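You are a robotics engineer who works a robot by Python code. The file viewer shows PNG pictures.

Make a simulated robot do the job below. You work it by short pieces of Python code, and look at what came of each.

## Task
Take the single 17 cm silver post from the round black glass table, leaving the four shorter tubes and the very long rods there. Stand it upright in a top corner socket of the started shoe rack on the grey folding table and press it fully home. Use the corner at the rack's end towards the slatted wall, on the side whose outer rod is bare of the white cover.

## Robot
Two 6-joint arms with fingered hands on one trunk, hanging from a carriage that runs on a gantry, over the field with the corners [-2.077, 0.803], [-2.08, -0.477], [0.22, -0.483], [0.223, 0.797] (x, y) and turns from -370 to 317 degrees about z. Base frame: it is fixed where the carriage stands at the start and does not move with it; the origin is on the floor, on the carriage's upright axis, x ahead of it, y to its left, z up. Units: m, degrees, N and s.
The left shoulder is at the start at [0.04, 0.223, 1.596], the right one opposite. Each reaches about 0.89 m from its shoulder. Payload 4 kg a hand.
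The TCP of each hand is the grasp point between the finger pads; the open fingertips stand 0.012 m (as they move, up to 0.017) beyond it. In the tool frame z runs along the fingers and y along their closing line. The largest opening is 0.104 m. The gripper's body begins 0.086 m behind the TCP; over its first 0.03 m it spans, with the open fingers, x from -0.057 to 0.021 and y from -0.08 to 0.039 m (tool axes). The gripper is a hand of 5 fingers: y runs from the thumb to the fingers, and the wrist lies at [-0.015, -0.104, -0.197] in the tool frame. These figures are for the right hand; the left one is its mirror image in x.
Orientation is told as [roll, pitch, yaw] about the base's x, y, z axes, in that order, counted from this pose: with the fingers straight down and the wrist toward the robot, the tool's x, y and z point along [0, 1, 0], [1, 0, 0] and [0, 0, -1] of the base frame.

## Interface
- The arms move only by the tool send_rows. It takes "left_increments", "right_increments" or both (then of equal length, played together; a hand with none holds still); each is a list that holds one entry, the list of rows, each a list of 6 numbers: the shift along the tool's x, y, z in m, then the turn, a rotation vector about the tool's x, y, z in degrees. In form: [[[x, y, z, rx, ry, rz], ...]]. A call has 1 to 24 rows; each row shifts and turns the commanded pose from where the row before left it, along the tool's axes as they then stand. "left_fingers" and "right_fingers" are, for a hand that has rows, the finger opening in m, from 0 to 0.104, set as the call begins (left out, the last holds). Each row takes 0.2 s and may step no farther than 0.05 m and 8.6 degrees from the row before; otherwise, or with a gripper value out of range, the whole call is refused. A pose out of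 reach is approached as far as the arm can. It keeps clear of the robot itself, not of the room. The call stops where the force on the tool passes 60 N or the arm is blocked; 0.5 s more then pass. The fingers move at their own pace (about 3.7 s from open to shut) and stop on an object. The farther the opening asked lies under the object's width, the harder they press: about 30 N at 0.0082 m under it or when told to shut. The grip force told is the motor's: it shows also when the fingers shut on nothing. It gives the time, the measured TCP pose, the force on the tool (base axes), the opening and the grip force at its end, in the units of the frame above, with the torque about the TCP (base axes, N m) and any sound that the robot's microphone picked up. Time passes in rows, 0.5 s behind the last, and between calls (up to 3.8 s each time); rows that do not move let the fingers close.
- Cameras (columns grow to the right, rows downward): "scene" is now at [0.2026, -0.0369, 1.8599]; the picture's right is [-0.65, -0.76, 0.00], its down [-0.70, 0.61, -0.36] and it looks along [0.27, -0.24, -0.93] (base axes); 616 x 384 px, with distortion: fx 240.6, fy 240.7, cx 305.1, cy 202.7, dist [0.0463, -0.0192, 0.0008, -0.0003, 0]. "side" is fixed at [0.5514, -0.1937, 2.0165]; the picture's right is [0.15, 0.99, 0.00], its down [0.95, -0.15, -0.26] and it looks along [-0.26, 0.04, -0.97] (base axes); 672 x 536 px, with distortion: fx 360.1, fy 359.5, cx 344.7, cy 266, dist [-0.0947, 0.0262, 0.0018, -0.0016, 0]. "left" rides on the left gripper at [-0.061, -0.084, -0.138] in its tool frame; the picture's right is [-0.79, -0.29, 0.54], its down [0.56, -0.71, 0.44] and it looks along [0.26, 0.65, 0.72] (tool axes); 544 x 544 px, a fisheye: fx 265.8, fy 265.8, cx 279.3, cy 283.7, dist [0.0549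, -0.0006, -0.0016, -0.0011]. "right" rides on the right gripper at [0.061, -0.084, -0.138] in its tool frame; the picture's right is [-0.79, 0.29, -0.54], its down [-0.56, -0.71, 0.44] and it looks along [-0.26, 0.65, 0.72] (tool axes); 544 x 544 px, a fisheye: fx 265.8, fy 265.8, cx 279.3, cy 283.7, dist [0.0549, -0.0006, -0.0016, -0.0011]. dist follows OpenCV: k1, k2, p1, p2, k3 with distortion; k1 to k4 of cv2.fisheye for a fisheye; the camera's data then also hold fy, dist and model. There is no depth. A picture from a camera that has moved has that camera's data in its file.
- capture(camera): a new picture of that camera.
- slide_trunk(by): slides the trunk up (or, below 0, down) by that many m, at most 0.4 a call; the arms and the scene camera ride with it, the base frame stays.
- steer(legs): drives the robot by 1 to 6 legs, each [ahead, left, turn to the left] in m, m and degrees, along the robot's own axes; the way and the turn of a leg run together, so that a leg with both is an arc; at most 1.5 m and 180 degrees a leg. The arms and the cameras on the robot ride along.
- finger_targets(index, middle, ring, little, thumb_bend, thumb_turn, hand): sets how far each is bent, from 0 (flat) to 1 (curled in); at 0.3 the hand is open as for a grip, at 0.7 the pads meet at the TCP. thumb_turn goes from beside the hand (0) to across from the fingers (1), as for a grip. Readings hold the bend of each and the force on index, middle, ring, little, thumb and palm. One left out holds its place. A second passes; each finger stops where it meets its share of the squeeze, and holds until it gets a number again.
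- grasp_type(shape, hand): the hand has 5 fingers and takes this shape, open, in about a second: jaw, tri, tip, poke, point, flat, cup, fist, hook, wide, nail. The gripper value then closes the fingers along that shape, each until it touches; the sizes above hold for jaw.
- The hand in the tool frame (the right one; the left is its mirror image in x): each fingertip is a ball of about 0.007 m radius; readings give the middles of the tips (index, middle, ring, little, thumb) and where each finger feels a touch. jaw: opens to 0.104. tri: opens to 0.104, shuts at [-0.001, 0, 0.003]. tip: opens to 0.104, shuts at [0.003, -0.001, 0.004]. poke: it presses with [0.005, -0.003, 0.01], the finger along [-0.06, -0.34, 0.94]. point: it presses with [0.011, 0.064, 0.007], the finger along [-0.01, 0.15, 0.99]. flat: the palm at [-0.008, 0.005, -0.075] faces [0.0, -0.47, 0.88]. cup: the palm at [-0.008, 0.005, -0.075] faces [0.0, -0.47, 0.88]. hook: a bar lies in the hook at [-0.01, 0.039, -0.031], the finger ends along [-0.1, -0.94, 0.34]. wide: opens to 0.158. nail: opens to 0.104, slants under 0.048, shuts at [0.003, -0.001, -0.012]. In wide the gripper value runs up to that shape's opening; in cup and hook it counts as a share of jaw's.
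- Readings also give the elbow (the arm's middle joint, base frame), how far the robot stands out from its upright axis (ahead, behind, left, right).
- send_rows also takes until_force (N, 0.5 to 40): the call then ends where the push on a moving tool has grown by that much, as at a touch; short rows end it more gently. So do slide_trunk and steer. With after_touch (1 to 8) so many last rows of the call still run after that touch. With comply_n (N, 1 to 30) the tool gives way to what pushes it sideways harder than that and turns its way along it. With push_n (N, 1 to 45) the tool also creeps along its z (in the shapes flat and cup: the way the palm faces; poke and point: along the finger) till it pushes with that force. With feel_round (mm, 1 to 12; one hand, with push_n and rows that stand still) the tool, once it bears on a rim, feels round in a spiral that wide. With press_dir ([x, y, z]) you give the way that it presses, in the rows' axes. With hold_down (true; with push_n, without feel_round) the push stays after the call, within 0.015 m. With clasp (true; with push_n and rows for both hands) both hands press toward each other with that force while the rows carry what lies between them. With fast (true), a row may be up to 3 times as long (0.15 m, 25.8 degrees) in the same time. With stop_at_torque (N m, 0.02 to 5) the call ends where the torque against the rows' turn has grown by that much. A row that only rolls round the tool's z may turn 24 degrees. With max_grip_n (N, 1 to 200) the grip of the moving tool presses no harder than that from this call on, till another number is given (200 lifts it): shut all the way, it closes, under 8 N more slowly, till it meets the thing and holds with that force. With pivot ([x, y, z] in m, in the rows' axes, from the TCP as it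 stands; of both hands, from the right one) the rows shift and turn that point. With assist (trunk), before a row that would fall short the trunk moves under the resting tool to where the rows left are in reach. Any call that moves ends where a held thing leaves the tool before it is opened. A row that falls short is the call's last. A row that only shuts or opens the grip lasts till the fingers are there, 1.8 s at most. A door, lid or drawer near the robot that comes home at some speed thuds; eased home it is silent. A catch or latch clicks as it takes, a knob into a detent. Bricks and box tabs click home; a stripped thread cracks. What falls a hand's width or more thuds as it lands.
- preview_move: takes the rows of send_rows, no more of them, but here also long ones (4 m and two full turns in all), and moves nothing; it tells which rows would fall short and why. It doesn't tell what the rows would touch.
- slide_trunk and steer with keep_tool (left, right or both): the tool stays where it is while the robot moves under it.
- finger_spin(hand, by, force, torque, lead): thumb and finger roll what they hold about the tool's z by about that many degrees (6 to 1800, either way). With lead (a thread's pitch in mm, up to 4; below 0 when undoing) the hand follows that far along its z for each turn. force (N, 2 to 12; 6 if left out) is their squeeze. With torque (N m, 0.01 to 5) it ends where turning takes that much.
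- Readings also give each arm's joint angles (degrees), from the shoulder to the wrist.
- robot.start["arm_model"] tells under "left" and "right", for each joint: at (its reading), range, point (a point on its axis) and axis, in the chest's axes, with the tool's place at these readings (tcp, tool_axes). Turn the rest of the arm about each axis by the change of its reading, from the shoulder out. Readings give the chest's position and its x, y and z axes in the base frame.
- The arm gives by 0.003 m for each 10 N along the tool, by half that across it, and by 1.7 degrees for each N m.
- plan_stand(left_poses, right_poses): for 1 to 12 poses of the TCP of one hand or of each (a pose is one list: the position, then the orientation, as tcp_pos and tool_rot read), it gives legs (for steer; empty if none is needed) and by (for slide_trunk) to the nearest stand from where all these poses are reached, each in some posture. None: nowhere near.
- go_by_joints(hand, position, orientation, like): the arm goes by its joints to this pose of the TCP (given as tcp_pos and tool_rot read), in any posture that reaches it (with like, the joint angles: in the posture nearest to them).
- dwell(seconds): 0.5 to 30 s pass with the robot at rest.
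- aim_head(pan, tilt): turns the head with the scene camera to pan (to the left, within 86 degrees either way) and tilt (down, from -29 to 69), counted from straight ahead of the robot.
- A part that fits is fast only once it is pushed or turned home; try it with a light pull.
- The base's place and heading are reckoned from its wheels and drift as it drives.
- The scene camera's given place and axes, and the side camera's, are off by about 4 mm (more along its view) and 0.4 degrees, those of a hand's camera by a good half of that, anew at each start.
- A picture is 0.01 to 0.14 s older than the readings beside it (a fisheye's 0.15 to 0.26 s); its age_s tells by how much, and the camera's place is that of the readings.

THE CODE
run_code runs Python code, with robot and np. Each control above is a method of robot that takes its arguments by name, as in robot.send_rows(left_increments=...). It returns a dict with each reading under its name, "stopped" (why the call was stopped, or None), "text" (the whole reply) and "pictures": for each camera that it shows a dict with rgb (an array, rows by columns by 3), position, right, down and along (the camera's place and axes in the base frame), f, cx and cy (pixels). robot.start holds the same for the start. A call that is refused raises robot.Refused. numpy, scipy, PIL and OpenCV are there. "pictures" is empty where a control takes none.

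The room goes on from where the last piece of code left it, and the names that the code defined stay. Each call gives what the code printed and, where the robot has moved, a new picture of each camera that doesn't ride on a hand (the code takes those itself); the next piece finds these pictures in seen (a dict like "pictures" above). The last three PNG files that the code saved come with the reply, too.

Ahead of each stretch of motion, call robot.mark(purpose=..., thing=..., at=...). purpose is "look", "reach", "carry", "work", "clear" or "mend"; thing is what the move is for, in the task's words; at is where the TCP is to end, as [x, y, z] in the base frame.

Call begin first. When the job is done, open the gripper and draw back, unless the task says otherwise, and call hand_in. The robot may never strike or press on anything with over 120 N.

Request:
begin()

```text
The code runs in /workdir/runs/start0.
time_s: 0.0
left_tcp_pos: [0.5924, 0.4245, 1.1016]
left_tool_rot: [0.0, -0.1, 0.0]
left_ft_force: [0.8, 0.8, 0.1]
left_ft_torque: [-0.03, 0.0, -0.02]
left_width: 0.1035
left_grasp_force: 0.1
left_shape: jaw
left_bend: [0.3, 0.3, 0.3, 0.3, 0.3, 0.98]
left_finger forces: [0.0, 0.0, 0.0, 0.0, 0.0, 0.1]
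left_fingertips: [[-0.0109, 0.0577, 0.0036], [0.0098, 0.0585, 0.0042], [0.0312, 0.0595, 0.0005], [0.0556, 0.0552, -0.0181], [-0.0004, -0.0588, 0.0019]]
left_joint angles: [21.3, 19.5, 0.0, 72.8, 22.1, -58.2, -6.6]
left_elbow: [0.1858, 0.3394, 1.3041]
right_tcp_pos: [0.3416, -0.4593, 1.1394]
right_tool_rot: [0.1, 0.0, 0.0]
right_ft_force: [0.1, 0.0, -0.2]
right_ft_torque: [-0.01, 0.0, -0.01]
right_width: 0.1039
right_grasp_force: 0.0
right_shape: jaw
right_bend: [0.3, 0.3, 0.3, 0.3, 0.3, 0.98]
right_finger forces: [0.0, 0.0, 0.0, 0.1, 0.1, 0.0]
right_fingertips: [[0.0113, 0.058, 0.0026], [-0.0093, 0.0584, 0.0039], [-0.031, 0.0595, 0.0], [-0.0548, 0.0552, -0.018], [-0.0003, -0.0586, 0.0015]]
right_joint angles: [-48.9, 70.9, 0.0, 115.9, 8.4, -27.5, 63.4]
right_elbow: [-0.0239, -0.5511, 1.501]
trunk travel left (down, up): [-0.769, 0.031]
robot x, y, heading: [0.0016, 0.0023, 0.1]
stands out: [0.668, 0.096, 0.487, 0.624]
chest position: [0.0002, 0.0003, 1.5959]
chest axes: [[1.0, 0.0, 0.0], [0.0, 1.0, 0.0], [0.0, 0.0, 1.0]]
head pan, tilt: [-40.9, 68.8]
at 0 s; pictures: scene, side
```

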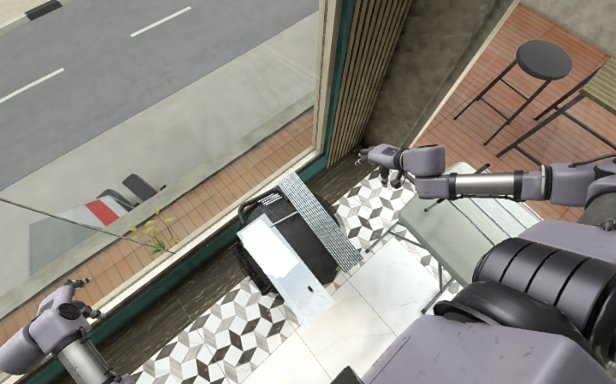

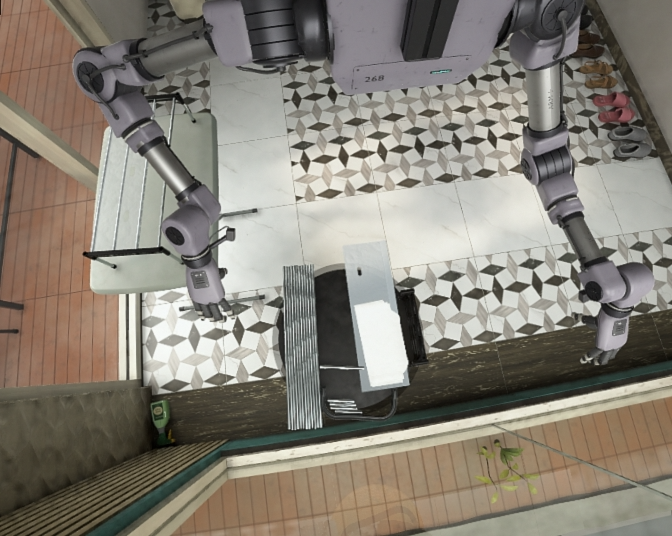

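```python
import cv2, json
from PIL import Image
print(robot.start.keys())
for k,v in robot.start['pictures'].items():
    print(k,{a:(b if a!='rgb' else b.shape) for a,b in v.items()})
print(robot.start['arm_model'])
def crop(p,x0,y0,x1,y1,s,name):
    im=p['rgb'] if isinstance(p,dict) else p
    c=cv2.resize(im[y0:y1,x0:x1],None,fx=s,fy=s,interpolation=cv2.INTER_CUBIC)
    Image.fromarray(c).save(name)
P0=robot.start['pictures']
crop(P0['side'],260,230,440,440,5,'a.png')
crop(P0['side'],60,70,280,320,4,'b.png')
crop(P0['scene'],220,150,380,330,5,'c.png')
```

```text
dict_keys(['stopped', 'text', 'time_s', 'left_tcp_pos', 'left_tool_rot', 'left_ft_force', 'left_ft_torque', 'left_width', 'left_grasp_force', 'left_shape', 'left_bend', 'left_finger forces', 'left_fingertips', 'left_joint angles', 'left_elbow', 'right_tcp_pos', 'right_tool_rot', 'right_ft_force', 'right_ft_torque', 'right_width', 'right_grasp_force', 'right_shape', 'right_bend', 'right_finger forces', 'right_fingertips', 'right_joint angles', 'right_elbow', 'trunk travel left (down, up)', 'robot x, y, heading', 'stands out', 'chest position', 'chest axes', 'head pan, tilt', 'pictures', 'arm_model'])
scene {'position': array([ 0.2026, -0.0369,  1.8599]), 'right': array([-0.6548, -0.7558,  0.    ]), 'down': array([-0.7044,  0.6103, -0.3624]), 'along': array([ 0.2739, -0.2373, -0.932 ]), 'f': 240.6, 'cx': 305.1, 'cy': 202.7, 'fy': 240.7, 'dist': array([ 0.0463, -0.0192,  0.0008, -0.0003,  0.    ]), 'model': 'radial', 'age_s': 0.035, 'rgb': (384, 616, 3)}
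right {'position': array([ 0.2591, -0.3989,  1.2794]), 'right': array([ 0.2898, -0.7886,  0.5422]), 'down': array([-0.7066, -0.5584, -0.4346]), 'along': array([ 0.6455, -0.2572, -0.7192]), 'f': 265.8, 'cx': 279.3, 'cy': 283.7, 'fy': 265.8, 'dist': array([ 0.0549, -0.0006, -0.0016, -0.0011]), 'model': 'fisheye', 'age_s': 0.167, 'rgb': (544, 544, 3)}
left {'position': array([0.5084, 0.3635, 1.2398]), 'right': array([-0.2901, -0.7883, -0.5426]), 'down': array([-0.7054,  0.5594, -0.4354]), 'along': array([ 0.6467,  0.2564, -0.7183]), 'f': 265.8, 'cx': 279.3, 'cy': 283.7, 'fy': 265.8, 'dist': array([ 0.0549, -0.0006, -0.0016, -0.0011]), 'model': 'fisheye', 'age_s': 0.176, 'rgb': (544, 544, 3)}
side {'position': array([ 0.5514, -0.1937,  2.0165]), 'right': array([0.1538, 0.9881, 0.    ]), 'down': array([ 0.9541, -0.1485, -0.2602]), 'along': array([-0.2571,  0.04  , -0.9656]), 'f': 360.1, 'cx': 344.7, 'cy': 266.0, 'fy': 359.5, 'dist': array([-0.0947,  0.0262,  0.0018, -0.0016,  0.    ]), 'model': 'radial', 'age_s': 0.051, 'rgb': (536, 672, 3)}
{'left': {'at': [21.27, 19.45, 0.0, 72.82, 22.14, -58.19, -6.61], 'range': [[-66.0, 170.0], [-23.0, 147.0], [0.0, 0.0], [2.0, 144.0], [-164.0, 164.0], [-115.0, 115.0], [-172.0, 172.0]], 'point': [[0.04, 0.1524, 0.0], [0.04, 0.223, 0.0], [0.0753, 0.2574, -0.0907], [0.1859, 0.3376, -0.2914], [0.2855, 0.3569, -0.3114], [0.4879, 0.4397, -0.2974], [0.521, 0.4398, -0.3414]], 'axis': [[0.0, -1.0, 0.0], [0.9319, 0.0, 0.3628], [0.0, 0.0, 0.0], [0.1208, -0.9429, -0.3103], [-0.9913, -0.0983, -0.0872], [0.0924, -0.9933, 0.0693], [-0.6019, -0.0003, 0.7986]], 'slides': [False, False, False, False, False, False, False], 'tcp': [0.5924, 0.4248, -0.4947], 'tool_axes': [[-0.0005, 1.0, 0.0], [1.0, 0.0005, 0.0001], [0.0001, 0.0, -1.0]]}, 'right': {'at': [-48.94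, 70.9, 0.0, 115.92, 8.36, -27.5, 63.43], 'range': [[-66.0, 170.0], [-23.0, 147.0], [0.0, 0.0], [2.0, 144.0], [-164.0, 164.0], [-115.0, 115.0], [-172.0, 172.0]], 'point': [[0.04, -0.1523, 0.0], [0.04, -0.223, 0.0], [0.0145, -0.3205, -0.0222], [-0.025, -0.5482, -0.0968], [0.046, -0.5331, -0.1704], [0.2374, -0.4743, -0.2594], [0.2705, -0.4743, -0.3033]], 'axis': [[0.0, -1.0, 0.0], [-0.6569, 0.0, 0.754], [0.0, 0.0, 0.0], [0.7125, -0.3273, 0.6207], [0.6987, 0.4131, -0.5841], [0.7144, -0.4474, 0.538], [0.6017, 0.0002, -0.7987]], 'slides': [False, False, False, False, False, False, False], 'tcp': [0.3418, -0.4593, -0.4566], 'tool_axes': [[-0.0001, 1.0, 0.0002], [1.0, 0.0001, -0.0002], [-0.0002, 0.0002, -1.0]]}}
at 0 s; pictures: a.png, b.png, c.png
```

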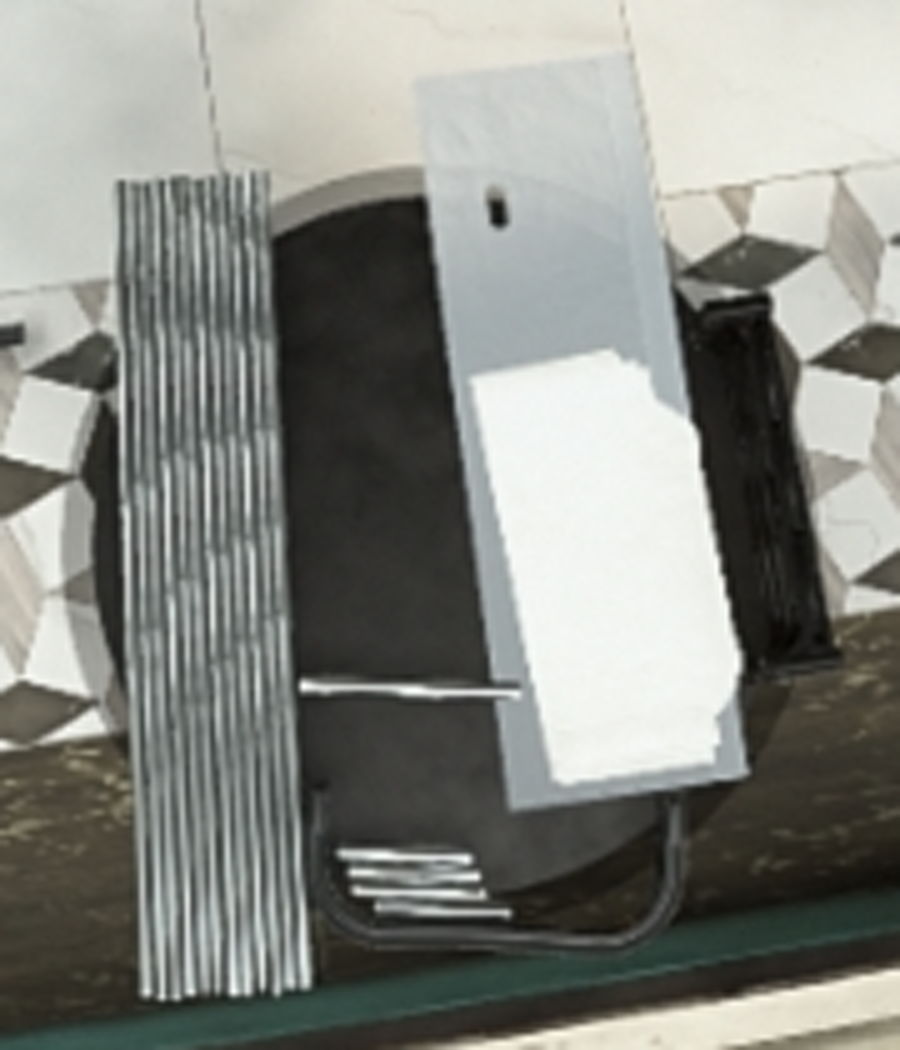

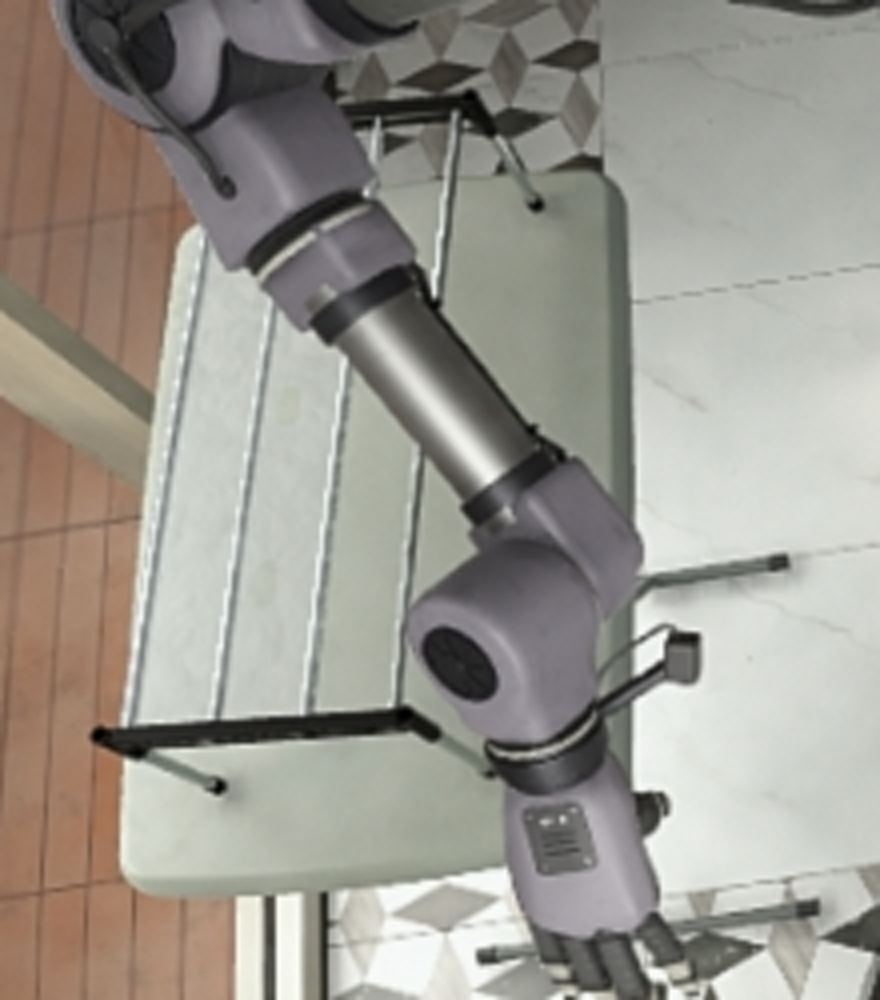

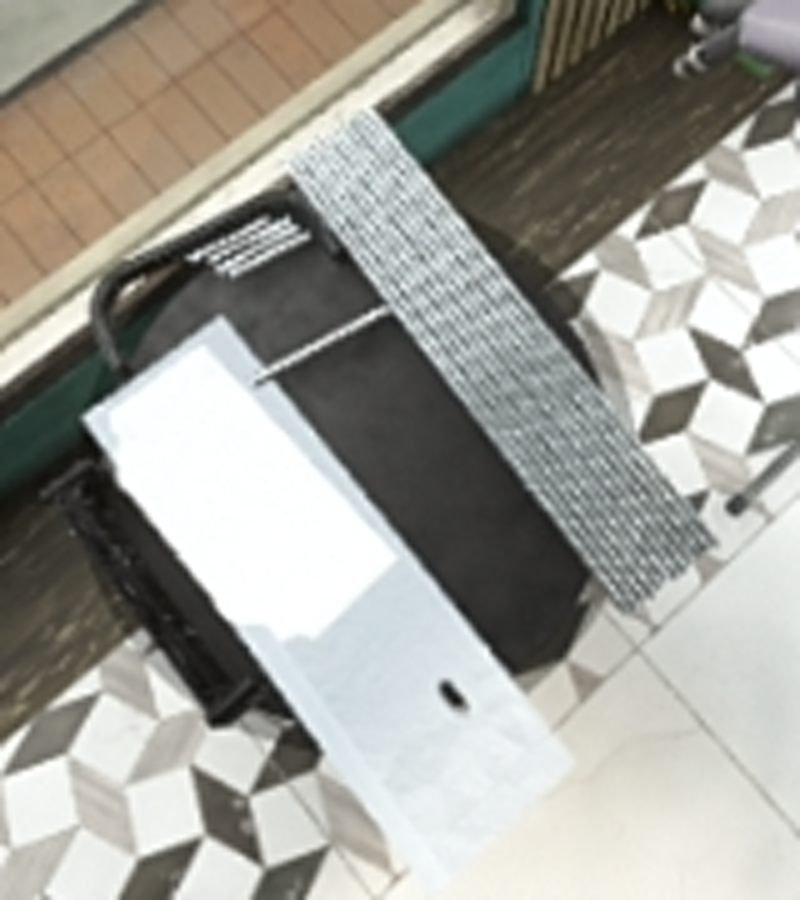

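```python
from scipy.spatial.transform import Rotation as Rot
def K(p): return np.array([[p['f'],0,p['cx']],[0,p['fy'],p['cy']],[0,0,1.]])
def RC(p):
    R=np.stack([p['right'],p['down'],p['along']],1); u,s,vt=np.linalg.svd(R); return u@vt
def ray(p,u,v):
    pt=np.array([[[u,v]]],float)
    if p['model']=='fisheye':
        xd=(u-p['cx'])/p['f']; yd=(v-p['cy'])/p['fy']; td=np.hypot(xd,yd); k=p['dist']; t=td
        for _ in range(30):
            t=t-(t*(1+k[0]*t**2+k[1]*t**4+k[2]*t**6+k[3]*t**8)-td)/(1+3*k[0]*t**2+5*k[1]*t**4+7*k[2]*t**6+9*k[3]*t**8)
        d=np.array([xd/td*np.sin(t),yd/td*np.sin(t),np.cos(t)])
    else:
        n=cv2.undistortPointsIter(pt,K(p),np.array(p['dist']),None,None,(3,50,1e-9))[0,0]
        d=np.array([n[0],n[1],1.])
    d=RC(p)@d
    return np.array(p['position']),d/np.linalg.norm(d)
def proj(p,X):
    X=np.atleast_2d(np.array(X,float)); c=(X-p['position'])@RC(p)
    if p['model']=='fisheye':
        r=np.hypot(c[:,0],c[:,1]); t=np.arctan2(r,c[:,2]); k=p['dist']
        td=t*(1+k[0]*t**2+k[1]*t**4+k[2]*t**6+k[3]*t**8)
        return np.stack([p['cx']+p['f']*td*c[:,0]/r,p['cy']+p['fy']*td*c[:,1]/r],1)
    return cv2.projectPoints(c.reshape(-1,1,3),np.zeros(3),np.zeros(3),K(p),np.array(p['dist']))[0][:,0]
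def tri(*obs):
    A=np.zeros((3,3));b=np.zeros(3);rs=[ray(*o) for o in obs]
    for o,d in rs:
        M=np.eye(3)-np.outer(d,d);A+=M;b+=M@o
    X=np.linalg.solve(A,b)
    return X,[round(float(np.linalg.norm(np.cross(X-o,d))),4) for o,d in rs]
def onz(p,u,v,z):
    o,d=ray(p,u,v); return o+d*(z-o[2])/d[2]
def uc(x,y,x0,y0,s): return (x0+(x+.5)/s-.5,y0+(y+.5)/s-.5)
np.set_printoptions(precision=4,suppress=True)
S=P0['side'];C=P0['scene']
print(tri((S,*uc(300,686,260,230,5)),(C,*uc(388,311,220,150,5))))
print(tri((S,*uc(520,693,260,230,5)),(C,*uc(254,381,220,150,5))))
print('bag',tri((S,*uc(512,810,260,230,5)),(C,*uc(223,315,220,150,5))))
print('hole',tri((S,*uc(498,210,260,230,5)),(C,*uc(452,693,220,150,5))))
crop(P0['right'],0,0,544,544,2,'a.png')
crop(P0['left'],0,0,544,544,2,'b.png')
crop(P0['scene'],380,130,560,310,5,'c.png')
```

```text
(array([ 0.554 , -0.2872,  0.6202]), [0.0022, 0.0022])
(array([ 0.5837, -0.1265,  0.6335]), [0.0009, 0.0009])
bag (array([ 0.6658, -0.1464,  0.6279]), [0.0003, 0.0003])
hole (array([ 0.2157, -0.0816,  0.6344]), [0.0018, 0.0018])
at 0 s; pictures: a.png, b.png, c.png
```

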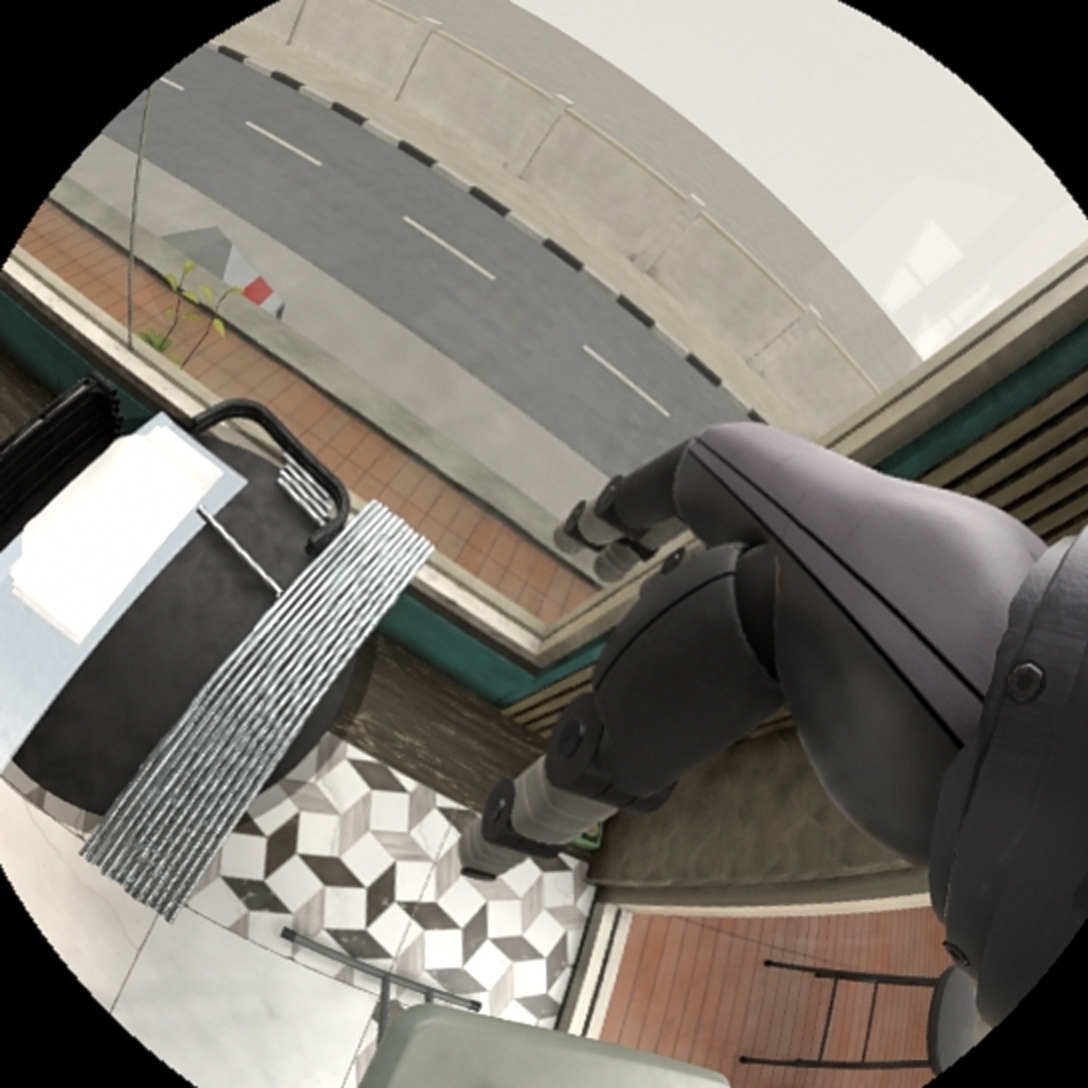

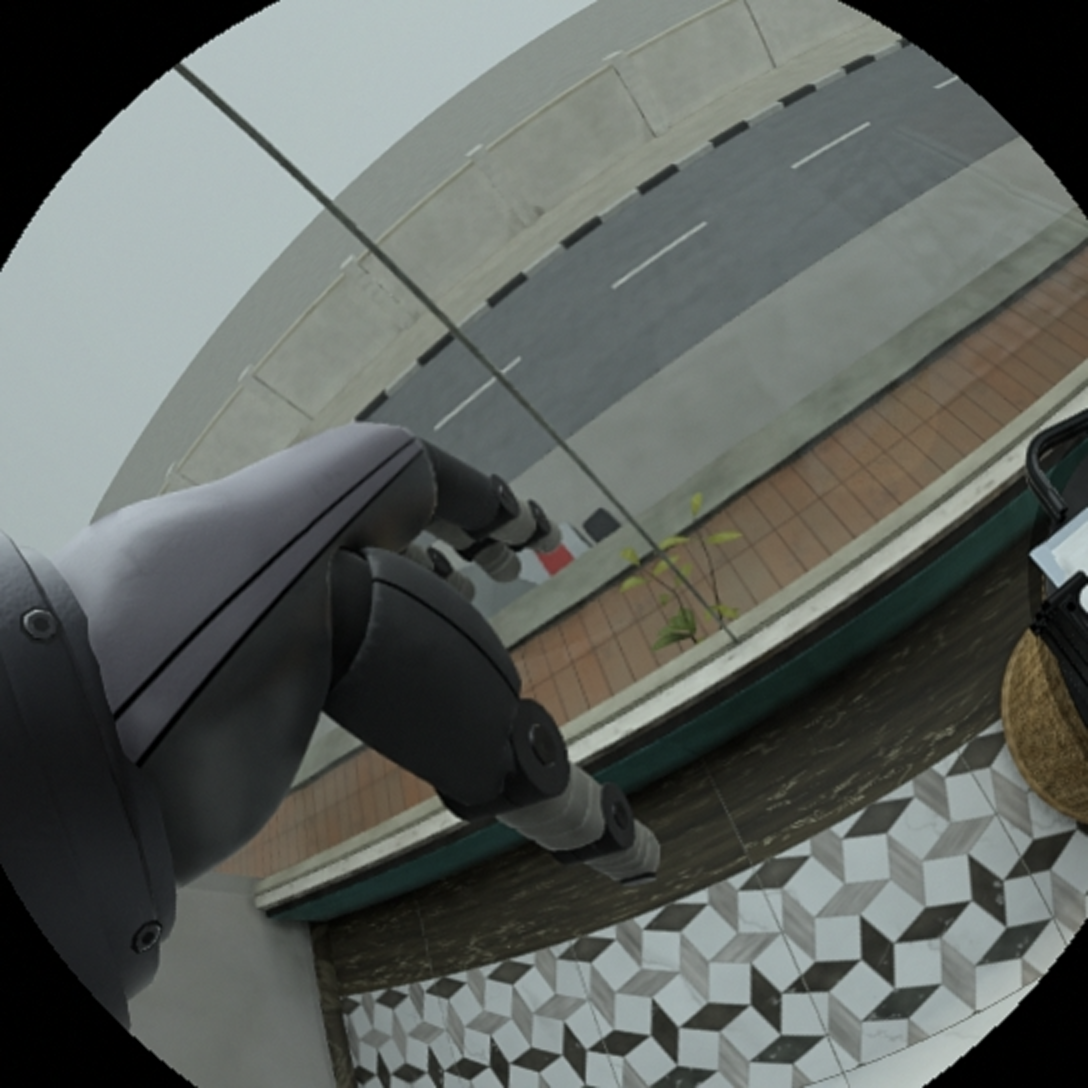

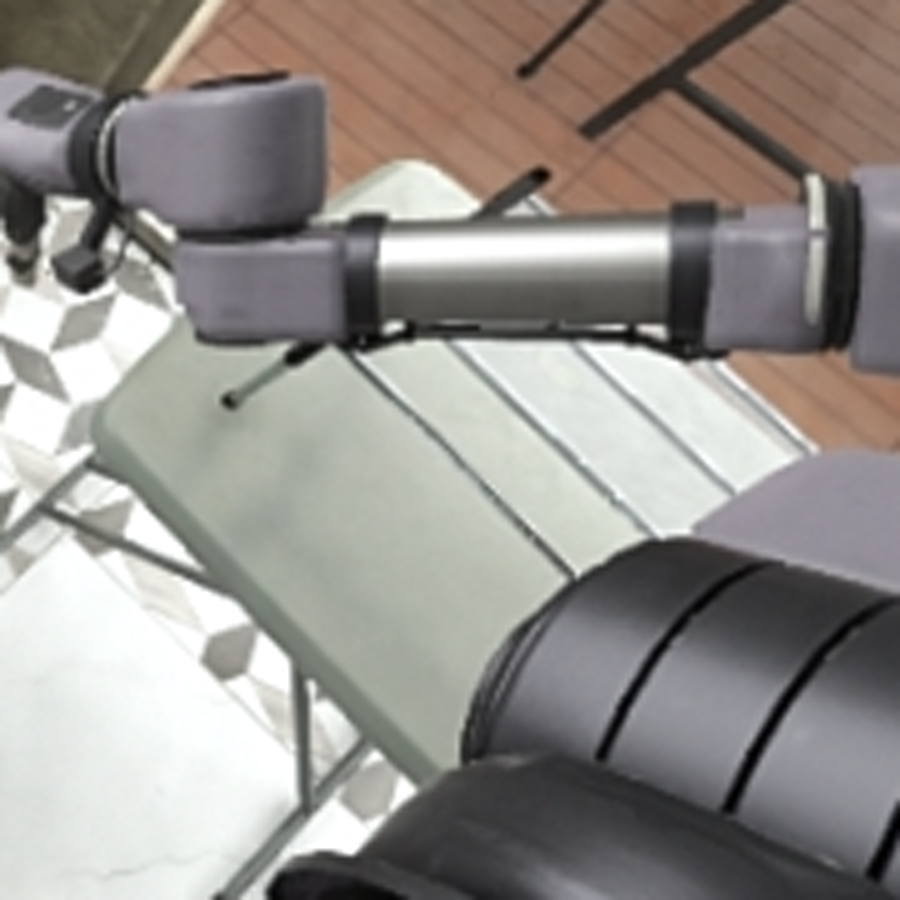

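```python
Rr=P0['right']
print('postA',tri((S,*uc(300,686,260,230,5)),(C,*uc(388,311,220,150,5)),(Rr,*uc(279,593,0,0,2))))
print('postB',tri((S,*uc(520,693,260,230,5)),(C,*uc(254,381,220,150,5)),(Rr,*uc(199,508,0,0,2))))
print('bag',tri((S,*uc(512,810,260,230,5)),(C,*uc(223,315,220,150,5)),(Rr,*uc(247,483,0,0,2))))
print('far corner top',tri((S,*uc(100,735,60,70,4)),(C,*uc(542,175,380,130,5))))
print('near foot',tri((S,*uc(490,773,60,70,4)),(C,*uc(229,402,380,130,5))))
for z in (0.85,0.9,0.95):
    print(z,onz(S,*uc(100,735,60,70,4),z),onz(S,*uc(403,714,60,70,4),z),onz(S,*uc(470,98,60,70,4),z))
print('slat base',onz(C,327,167,0),onz(C,360,147,0),onz(S,150,447,0),onz(S,222,445,0))
print('window base',onz(S,230,442,0),onz(S,660,365,0))
# averaged pictures
def cap(cam,n=1):
    ps=[robot.capture(camera=cam)['pictures'][cam] for _ in range(n)]
    p=dict(ps[-1]); p['rgb']=np.mean([q['rgb'].astype(float) for q in ps],0).round().astype(np.uint8); return p
S2=cap('side',4)
crop(S2,75,225,195,295,9,'a.png')
crop(S2,305,345,385,425,12,'b.png')
R2=cap('right',4)
crop(R2,70,190,220,330,7,'c.png')
```

```text
postA (array([ 0.5554, -0.2907,  0.5911]), [0.0023, 0.0075, 0.0055])
postB (array([ 0.5865, -0.1268,  0.5975]), [0.0026, 0.0085, 0.0062])
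bag (array([ 0.6722, -0.1474,  0.5845]), [0.0036, 0.0097, 0.0068])
far corner top (array([ 0.0917, -0.98  ,  0.9399]), [0.0014, 0.0014])
near foot (array([ 0.1189, -0.7234,  0.7733]), [0.0027, 0.0027])
0.85 [ 0.0521 -1.0472  0.85  ] [ 0.0778 -0.7688  0.85  ] [-0.5756 -0.7018  0.85  ]
0.9 [ 0.0735 -1.0106  0.9   ] [ 0.0981 -0.7441  0.9   ] [-0.5273 -0.68    0.9   ]
0.95 [ 0.0949 -0.974   0.95  ] [ 0.1184 -0.7195  0.95  ] [-0.479  -0.6582  0.95  ]
slat base [ 0.8776 -0.8764  0.    ] [ 0.8328 -1.242   0.    ] [ 0.839  -1.2831  0.    ] [ 0.8778 -0.8955  0.    ]
window base [ 0.8685 -0.8518  0.    ] [0.8772 1.6014 0.    ]
at 0 s; pictures: a.png, b.png, c.png
```

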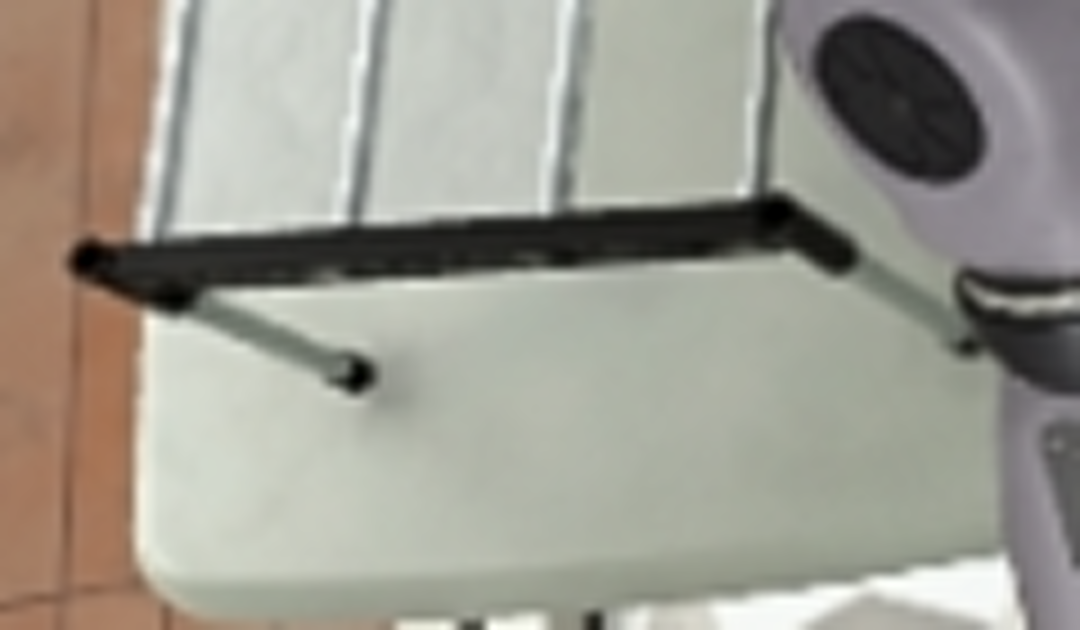

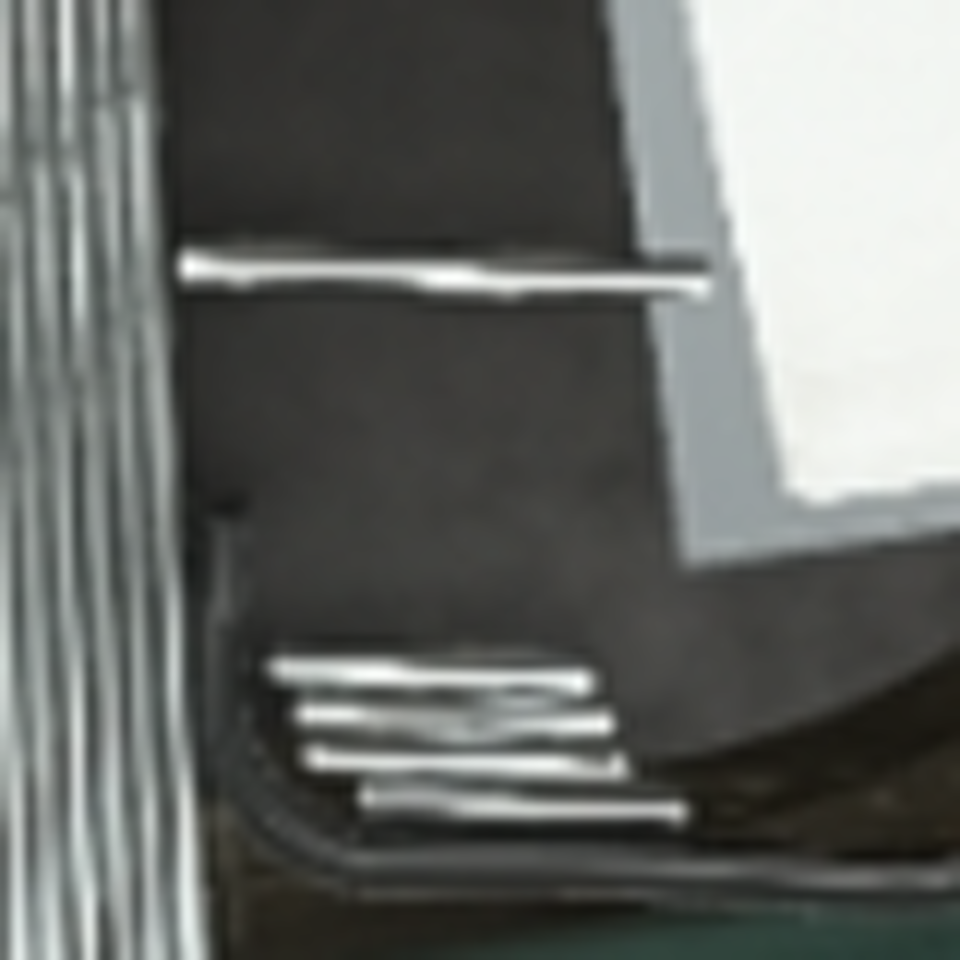

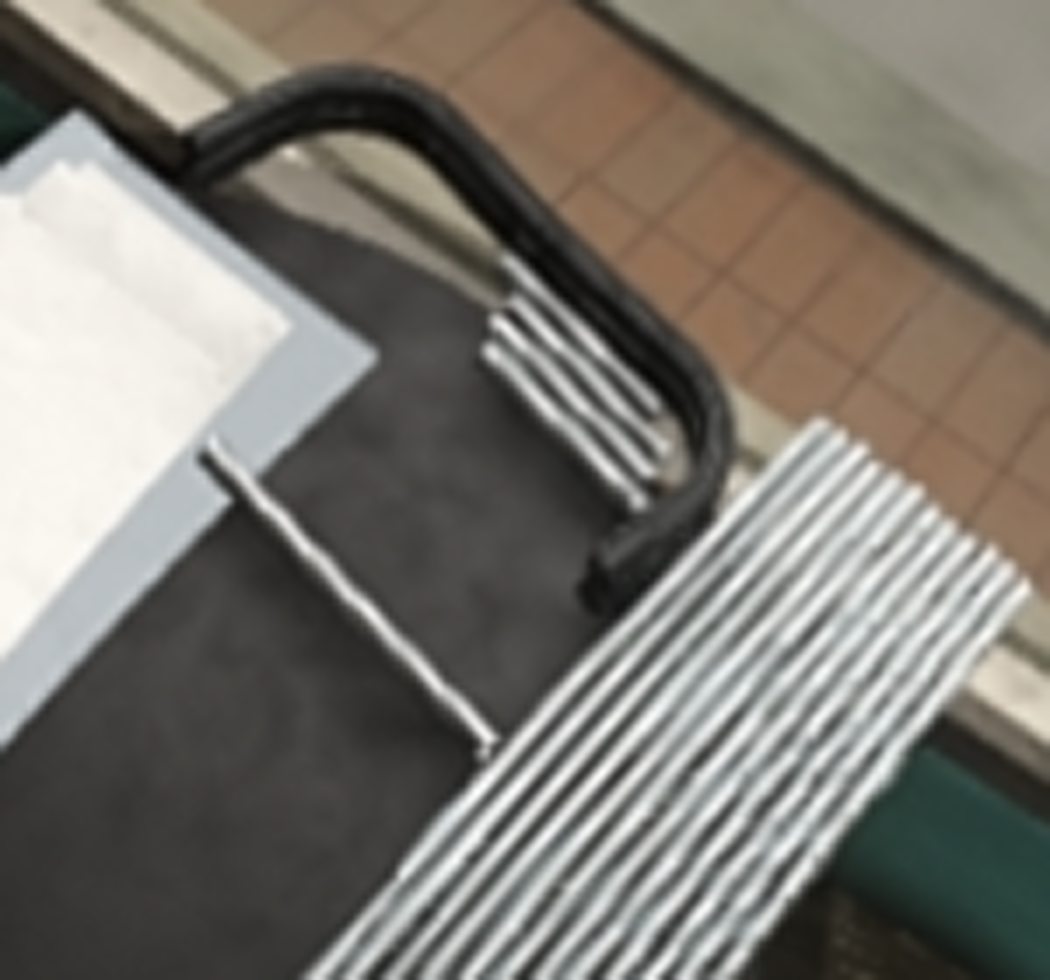

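```python
from scipy.optimize import least_squares
R0=np.array([[0,1,0],[1,0,0],[0,0,-1.]]).T
def rpy2R(r): return Rot.from_euler('xyz',r,degrees=True).as_matrix()@R0
def R2rpy(R): return Rot.from_matrix(R@R0.T).as_euler('xyz',degrees=True)
AM=robot.start['arm_model']['right']
def fk(q,M=AM):
    R=np.eye(3);t=np.zeros(3);pts=[]
    for i in range(7):
        a=np.array(M['axis'][i]);p=np.array(M['point'][i]);pts.append(R@p+t)
        if np.linalg.norm(a)<.5: continue
        Ri=Rot.from_rotvec(a/np.linalg.norm(a)*np.radians(q[i]-M['at'][i])).as_matrix()
        t=t+R@(p-Ri@p);R=R@Ri
    return R@np.array(M['tcp'])+t,R@np.array(M['tool_axes']).T,np.array(pts)
idx=[0,1,3,4,5,6];lo=np.array(AM['range'])[idx,0];hi=np.array(AM['range'])[idx,1]
def ik(p,R,chest,head,q0):
    Rh=Rot.from_euler('z',head,degrees=True).as_matrix();pl=Rh.T@(np.array(p)-chest);Rl=Rh.T@R
    def f(x):
        q=np.zeros(7);q[idx]=x;a,b,_=fk(q)
        return np.r_[a-pl,0.3*Rot.from_matrix(b@Rl.T).as_rotvec()]
    s=least_squares(f,np.clip(np.array(q0)[idx],lo+.01,hi-.01),bounds=(lo,hi),x_scale=50,max_nfev=60)
    q=np.zeros(7);q[idx]=s.x
    return q,np.linalg.norm(s.fun),fk(q)[2]@Rh.T+chest
q0=robot.start['right_joint angles']
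qg,e,pts=ik([0.573,-0.2,0.595],rpy2R([0,0,-10.7]),np.array([0,0,1.196]),0,[20,10,0,70,0,-50,0]);print(qg,e,pts[3])
print(ik([0.573,-0.2,0.72],rpy2R([0,0,-10.7]),np.array([0,0,1.196]),0,qg)[:2])
def Rup(az):
    z=np.array([np.cos(np.radians(az)),np.sin(np.radians(az)),0]);x=np.array([0,0,1.]);return np.stack([x,np.cross(z,x),z],1)
for head in (0,-30,-50,-70):
  for cz in (1.196,1.3,1.4):
    for az in (20,0,-20,-40,-60):
        q,e,pts=ik([0.112,-0.725,1.02],Rup(az),np.array([0,0,cz]),head,[0,30,0,100,0,0,0])
        if e<.002: print(head,cz,az,q.round(0),'elbow',pts[3].round(2),'wrist',pts[5].round(2))
```

```text
[ 16.8569  -9.5283   0.      58.8884 -23.7898 -41.1055  23.6486] 3.6682437952818864e-10 [ 0.1674 -0.166   0.88  ]
(array([ 15.5535, -12.8962,   0.    ,  84.9178, -20.5191, -64.4057,
        12.9419]), np.float64(3.793715266003482e-12))
0 1.4 20 [-56.  50.   0.  56.  56.  73. 112.] elbow [-0.12 -0.49  1.25] wrist [-0.11 -0.69  1.01]
0 1.4 -40 [-63.  65.   0. 102. 144.  94.  57.] elbow [-0.07 -0.54  1.31] wrist [ 0.03 -0.52  1.01]
0 1.4 -60 [-50.  63.   0. 100. 158. 104.  46.] elbow [-0.06 -0.53  1.28] wrist [ 0.1  -0.5   1.01]
-30 1.196 -60 [ -6.  59.   0. 125. 149.  97. -12.] elbow [-0.21 -0.47  1.02] wrist [ 0.1  -0.5   1.01]
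-30 1.3 20 [-26.  62.   0.  79.  26.  39. 125.] elbow [-0.27 -0.45  1.14] wrist [-0.11 -0.69  1.01]
-30 1.3 0 [-49.  86.   0. 104. 106.  52.  67.] elbow [-0.25 -0.51  1.26] wrist [-0.09 -0.62  1.01]
-30 1.3 -20 [-38.  78.   0. 113. 132.  58.  36.] elbow [-0.26 -0.49  1.22] wrist [-0.04 -0.56  1.01]
-30 1.3 -40 [-23.  60.   0. 116. 141.  70.   9.] elbow [-0.26 -0.45  1.13] wrist [ 0.03 -0.52  1.01]
-30 1.3 -60 [ -9.  42.   0. 114. 133.  83.  -9.] elbow [-0.2  -0.41  1.04] wrist [ 0.1  -0.5   1.01]
-30 1.4 20 [ -4.  43.   0.  47.  -8.  56. 138.] elbow [-0.18 -0.42  1.15] wrist [-0.11 -0.69  1.01]
-30 1.4 0 [-21.  45.   0.  82.  50.  26.  88.] elbow [-0.25 -0.4   1.16] wrist [-0.09 -0.62  1.01]
-30 1.4 -20 [-24.  48.   0.  97. 109.  37.  32.] elbow [-0.26 -0.4   1.18] wrist [-0.04 -0.56  1.01]
-30 1.4 -40 [-17.  40.   0. 100. 122.  54.  11.] elbow [-0.23 -0.38  1.14] wrist [ 0.03 -0.52  1.01]
-30 1.4 -60 [ -7.  29.   0.  98. 118.  71.   0.] elbow [-0.17 -0.35  1.1 ] wrist [ 0.1  -0.5   1.01]
-50 1.196 20 [ 19.  47.   0.  88. 112. -38.  30.] elbow [-0.27 -0.42  0.98] wrist [-0.11 -0.69  1.01]
-50 1.196 0 [  8.  38.   0. 105.  50. -20.  81.] elbow [-0.26 -0.36  0.93] wrist [-0.09 -0.62  1.01]
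-50 1.196 -20 [  8.  22.   0. 105.  -8. -25. 119.] elbow [-0.2  -0.32  0.88] wrist [-0.04 -0.56  1.01]
-50 1.196 -40 [ 11.  31.   0. 115. 157.  50. -42.] elbow [-0.23 -0.35  0.91] wrist [ 0.03 -0.52  1.01]
-50 1.196 -60 [ 16.  12.   0. 114. 130.  62. -45.] elbow [-0.12 -0.31  0.88] wrist [ 0.1  -0.5   1.01]
-50 1.3 20 [ 20.  40.   0.  72. 122. -45.   8.] elbow [-0.24 -0.41  1.06] wrist [-0.11 -0.69  1.01]
-50 1.3 0 [  6.  34.   0.  94.  82. -14.  44.] elbow [-0.25 -0.35  1.02] wrist [-0.09 -0.62  1.01]
-50 1.3 -40 [  5.  23.   0. 104. 140.  37. -31.] elbow [-0.21 -0.31  0.99] wrist [ 0.03 -0.52  1.01]
-50 1.3 -60 [ 11.   8.   0. 102. 116.  52. -29.] elbow [-0.12 -0.27  0.97] wrist [ 0.1  -0.5   1.01]
-50 1.4 20 [ 30.  32.   0.  41. 127. -59. -16.] elbow [-0.18 -0.42  1.16] wrist [-0.11 -0.69  1.01]
-50 1.4 0 [ 11.  32.   0.  70. 134. -24. -13.] elbow [-0.23 -0.36  1.12] wrist [-0.09 -0.62  1.01]
-50 1.4 -40 [  5.  15.   0.  89. 114.  27. -10.] elbow [-0.17 -0.28  1.07] wrist [ 0.03 -0.52  1.01]
-50 1.4 -60 [11.  4.  0. 84. 99. 47. -7.] elbow [-0.1  -0.26  1.07] wrist [ 0.1  -0.5   1.01]
-70 1.196 20 [ 44.  12.   0.  67.  86. -60.  25.] elbow [-0.17 -0.38  0.98] wrist [-0.11 -0.69  1.01]
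-70 1.196 0 [ 32.   5.   0.  88.  57. -43.  46.] elbow [-0.15 -0.32  0.92] wrist [-0.09 -0.62  1.01]
-70 1.196 -20 [ 26.  -9.   0.  94.  17. -32.  67.] elbow [-0.09 -0.26  0.9 ] wrist [-0.04 -0.56  1.01]
-70 1.196 -40 [ 24. -18.   0.  83. -45. -20. 116.] elbow [-0.04 -0.23  0.91] wrist [ 0.03 -0.52  1.01]
-70 1.196 -60 [ 24. -18.   0.  96. 119.  38. -54.] elbow [-0.04 -0.23  0.91] wrist [ 0.1  -0.5   1.01]
-70 1.3 20 [ 48.  11.   0.  43.  97. -61.   1.] elbow [-0.17 -0.39  1.09] wrist [-0.11 -0.69  1.01]
-70 1.3 0 [ 29.   6.   0.  75.  76. -37.  24.] elbow [-0.16 -0.31  1.02] wrist [-0.09 -0.62  1.01]
-70 1.3 -20 [ 22.  -6.   0.  83.  34. -19.  51.] elbow [-0.11 -0.25  0.99] wrist [-0.04 -0.56  1.01]
-70 1.3 -60 [ 21. -17.   0.  84.  99.  32. -30.] elbow [-0.05 -0.22  1.01] wrist [ 0.1  -0.5   1.01]
-70 1.4 0 [ 35.   8.   0.  46. 107. -39. -13.] elbow [-0.17 -0.34  1.14] wrist [-0.09 -0.62  1.01]
-70 1.4 -20 [ 23.   0.   0.  67.  88. -13.   2.] elbow [-0.14 -0.27  1.1 ] wrist [-0.04 -0.56  1.01]
-70 1.4 -40 [20. -8.  0. 71. 90. 10. -7.] elbow [-0.1  -0.24  1.09] wrist [ 0.03 -0.52  1.01]
-70 1.4 -60 [ 25. -17.   0.  60.  69.  36.   6.] elbow [-0.04 -0.24  1.12] wrist [ 0.1  -0.5   1.01]
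at 0 s; pictures: none, as the robot has not moved
```

```python
last=robot.start
def pose(r=None):
    r=r or last
    return np.array(r['right_tcp_pos'],float),rpy2R(r['right_tool_rot'])
def rows_from(poses,start=None):
    p,R=start or pose();rows=[]
    for p1,R1 in poses:
        rows.append([float(v) for v in np.r_[R.T@(p1-p),Rot.from_matrix(R.T@R1).as_rotvec(degrees=True)]]);p,R=p1,R1
    return rows
def line(p1,R1,n=None,start=None,ease=True):
    p,R=start or pose();p1=np.array(p1,float);rv=Rot.from_matrix(R.T@R1).as_rotvec()
    if n is None: n=int(max(2,np.ceil(max(np.linalg.norm(p1-p)/0.033,np.degrees(np.linalg.norm(rv))/5.8))))
    t=np.arange(1,n+1)/n; s=0.3*t+0.7*(3*t*t-2*t**3) if ease else t
    return [(p+(p1-p)*a,R@Rot.from_rotvec(rv*a).as_matrix()) for a in s]
def show(r):
    global last
    last=r
    print('stopped',r['stopped'])
    for k in r:
        if k.startswith('right_') or k in('time_s','chest position','robot x, y, heading') or 'sound' in k: print(' ',k,r[k])
Rg=rpy2R([0,0,-10.7])
rows=rows_from(line([0.565,-0.197,1.13],Rg))
print(len(rows));print(robot.preview_move(right_increments=[rows])['text'])
rows2=rows_from([(np.array([0.565,-0.197,1.13]),Rg),(np.array([0.573,-0.197,0.99]),Rg)])
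print(robot.preview_move(right_increments=[rows2])['text'])
```

```text
11
right hand would fall short: row 10, 11 (row 10: the arm would meet the robot's body; short by 0.014 m and 0.0 degrees; the last pose is in reach with the trunk moved by -0.3 m; with assist the robot looks for a place from which the rows are in reach)
right fingertips at the last pose, as now bent (base frame): [[0.624, -0.197, 1.126], [0.621, -0.218, 1.126], [0.617, -0.238, 1.13], [0.609, -0.261, 1.148], [0.507, -0.186, 1.128]]
right hand would fall short: row 1, 2 (row 1: the arm would meet the robot's body; short by 0.032 m and 1.0 degrees; another posture of the arm reaches the last pose; with assist the robot looks for a place from which the rows are in reach)
right fingertips at the last pose, as now bent (base frame): [[0.632, -0.197, 0.986], [0.629, -0.218, 0.985], [0.625, -0.239, 0.989], [0.617, -0.261, 1.007], [0.515, -0.186, 0.987]]
at 0 s; pictures: scene, side
```

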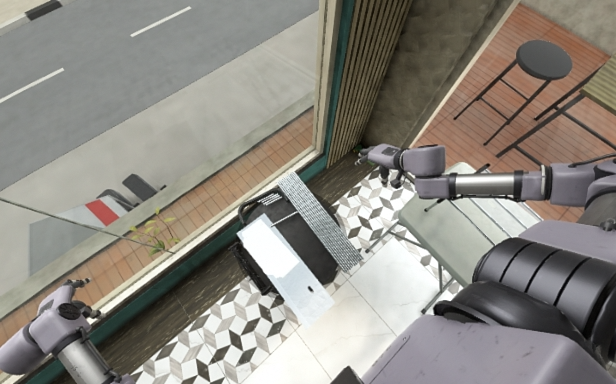

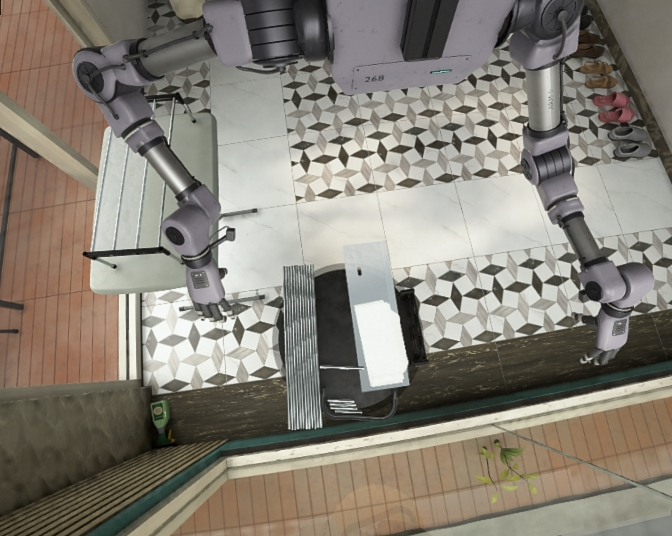

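```python
for by in (0.12,0.17,0.22):
    for z in (0.595,0.68,0.85):
        q,e,pts=ik([0.573,-0.197,z],Rg,np.array([0,by,1.196]),0,qg);print(by,z,q.round(0),round(e,4),pts[3].round(2))
print(robot.plan_stand(right_poses=[[0.573,-0.197,0.59,0,0,-10.7],[0.573,-0.197,0.72,0,0,-10.7]])['text'])
```

```text
0.12 0.595 [ 17.   3.   0.  61.  -5. -42.  14.] 0.0 [ 0.17 -0.12  0.88]
0.12 0.68 [ 15.   4.   0.  80.  -4. -59.  12.] 0.0 [ 0.16 -0.12  0.87]
0.12 0.85 [ 22.   5.   0. 102.  -2. -88.  10.] 0.0 [ 0.2  -0.13  0.89]
0.17 0.595 [ 19.   8.   0.  58.   2. -41.   9.] 0.0 [ 0.18 -0.1   0.88]
0.17 0.68 [ 16.  10.   0.  78.   4. -58.  10.] 0.0 [ 0.16 -0.11  0.88]
0.17 0.85 [ 22.  14.   0. 101.   7. -86.  12.] 0.0 [ 0.19 -0.14  0.9 ]
0.22 0.595 [ 21.  13.   0.  54.  10. -39.   4.] 0.0 [ 0.19 -0.08  0.89]
0.22 0.68 [ 17.  16.   0.  75.  11. -56.   8.] 0.0 [ 0.16 -0.1   0.89]
0.22 0.85 [ 22.  23.   0.  98.  16. -83.  13.] 0.0 [ 0.19 -0.14  0.91]
legs: [[0.0, 0.075, 0.0]]
by: -0.5
at 0 s; pictures: scene, side
```

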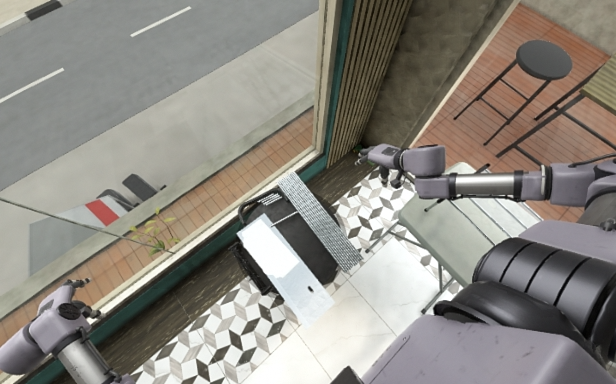

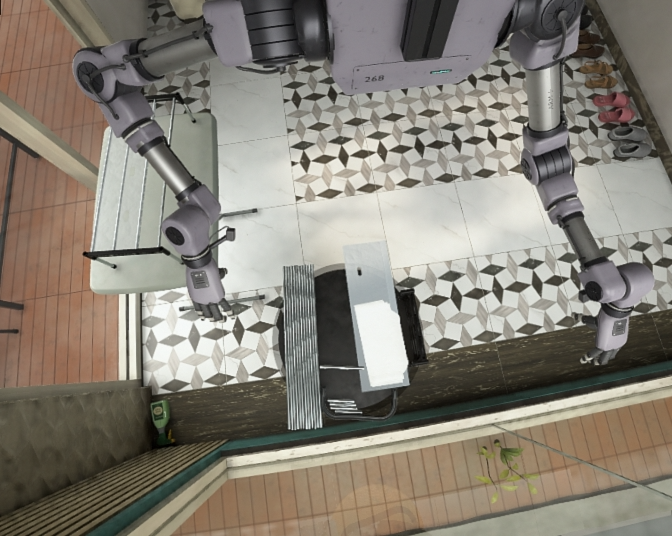

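```python
robot.mark(purpose='reach',thing='17 cm silver post',at=[0.573,-0.197,0.595])
show(robot.steer(legs=[[0,0.14,0]]))
R3=cap('right',3);C3=cap('scene',3)
show(robot.slide_trunk(by=-0.4))
R4=cap('right',3);C4=cap('scene',3);S4=cap('side',3)
crop(R4,0,0,544,544,2,'a.png');crop(C4,0,0,616,384,2,'b.png');crop(R3,0,0,544,544,2,'c.png')
```

```text
stopped None
  time_s 1.5
  right_tcp_pos [0.3429, -0.318, 1.1392]
  right_tool_rot [0.1, 0.0, 0.0]
  right_ft_force [-0.1, 0.0, 0.0]
  right_ft_torque [0.01, -0.01, 0.02]
  right_width 0.1039
  right_grasp_force 0.0
  right_shape jaw
  right_bend [0.3, 0.3, 0.3, 0.3, 0.3, 0.98]
  right_finger forces [0.0, 0.0, 0.0, 0.0, 0.0, 0.1]
  right_fingertips [[0.0113, 0.058, 0.0026], [-0.0093, 0.0584, 0.0039], [-0.031, 0.0595, 0.0], [-0.0548, 0.0552, -0.018], [-0.0003, -0.0586, 0.0015]]
  right_joint angles [-48.9, 70.9, 0.0, 115.9, 8.4, -27.5, 63.4]
  right_elbow [-0.0247, -0.4058, 1.4983]
  robot x, y, heading [0.0031, 0.1371, 0.1]
  chest position [0.0001, 0.1402, 1.5957]
stopped None
  time_s 7.1
  right_tcp_pos [0.341, -0.319, 0.7396]
  right_tool_rot [0.1, 0.0, 0.0]
  right_ft_force [0.1, 0.3, -0.5]
  right_ft_torque [-0.04, 0.03, -0.02]
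  right_width 0.1039
  right_grasp_force 0.0
  right_shape jaw
  right_bend [0.3, 0.3, 0.3, 0.3, 0.3, 0.98]
  right_finger forces [0.0, 0.1, 0.0, 0.0, 0.0, 0.0]
  right_fingertips [[0.0113, 0.058, 0.0026], [-0.0093, 0.0584, 0.0039], [-0.031, 0.0595, 0.0], [-0.0548, 0.0552, -0.018], [-0.0003, -0.0586, 0.0015]]
  right_joint angles [-48.8, 70.8, 0.0, 116.0, 8.6, -27.6, 63.1]
  right_elbow [-0.025, -0.4059, 1.0976]
  robot x, y, heading [0.0031, 0.1376, 0.1]
  chest position [-0.0001, 0.1407, 1.1967]
at 7 s; pictures: scene, side, a.png, b.png, c.png
```

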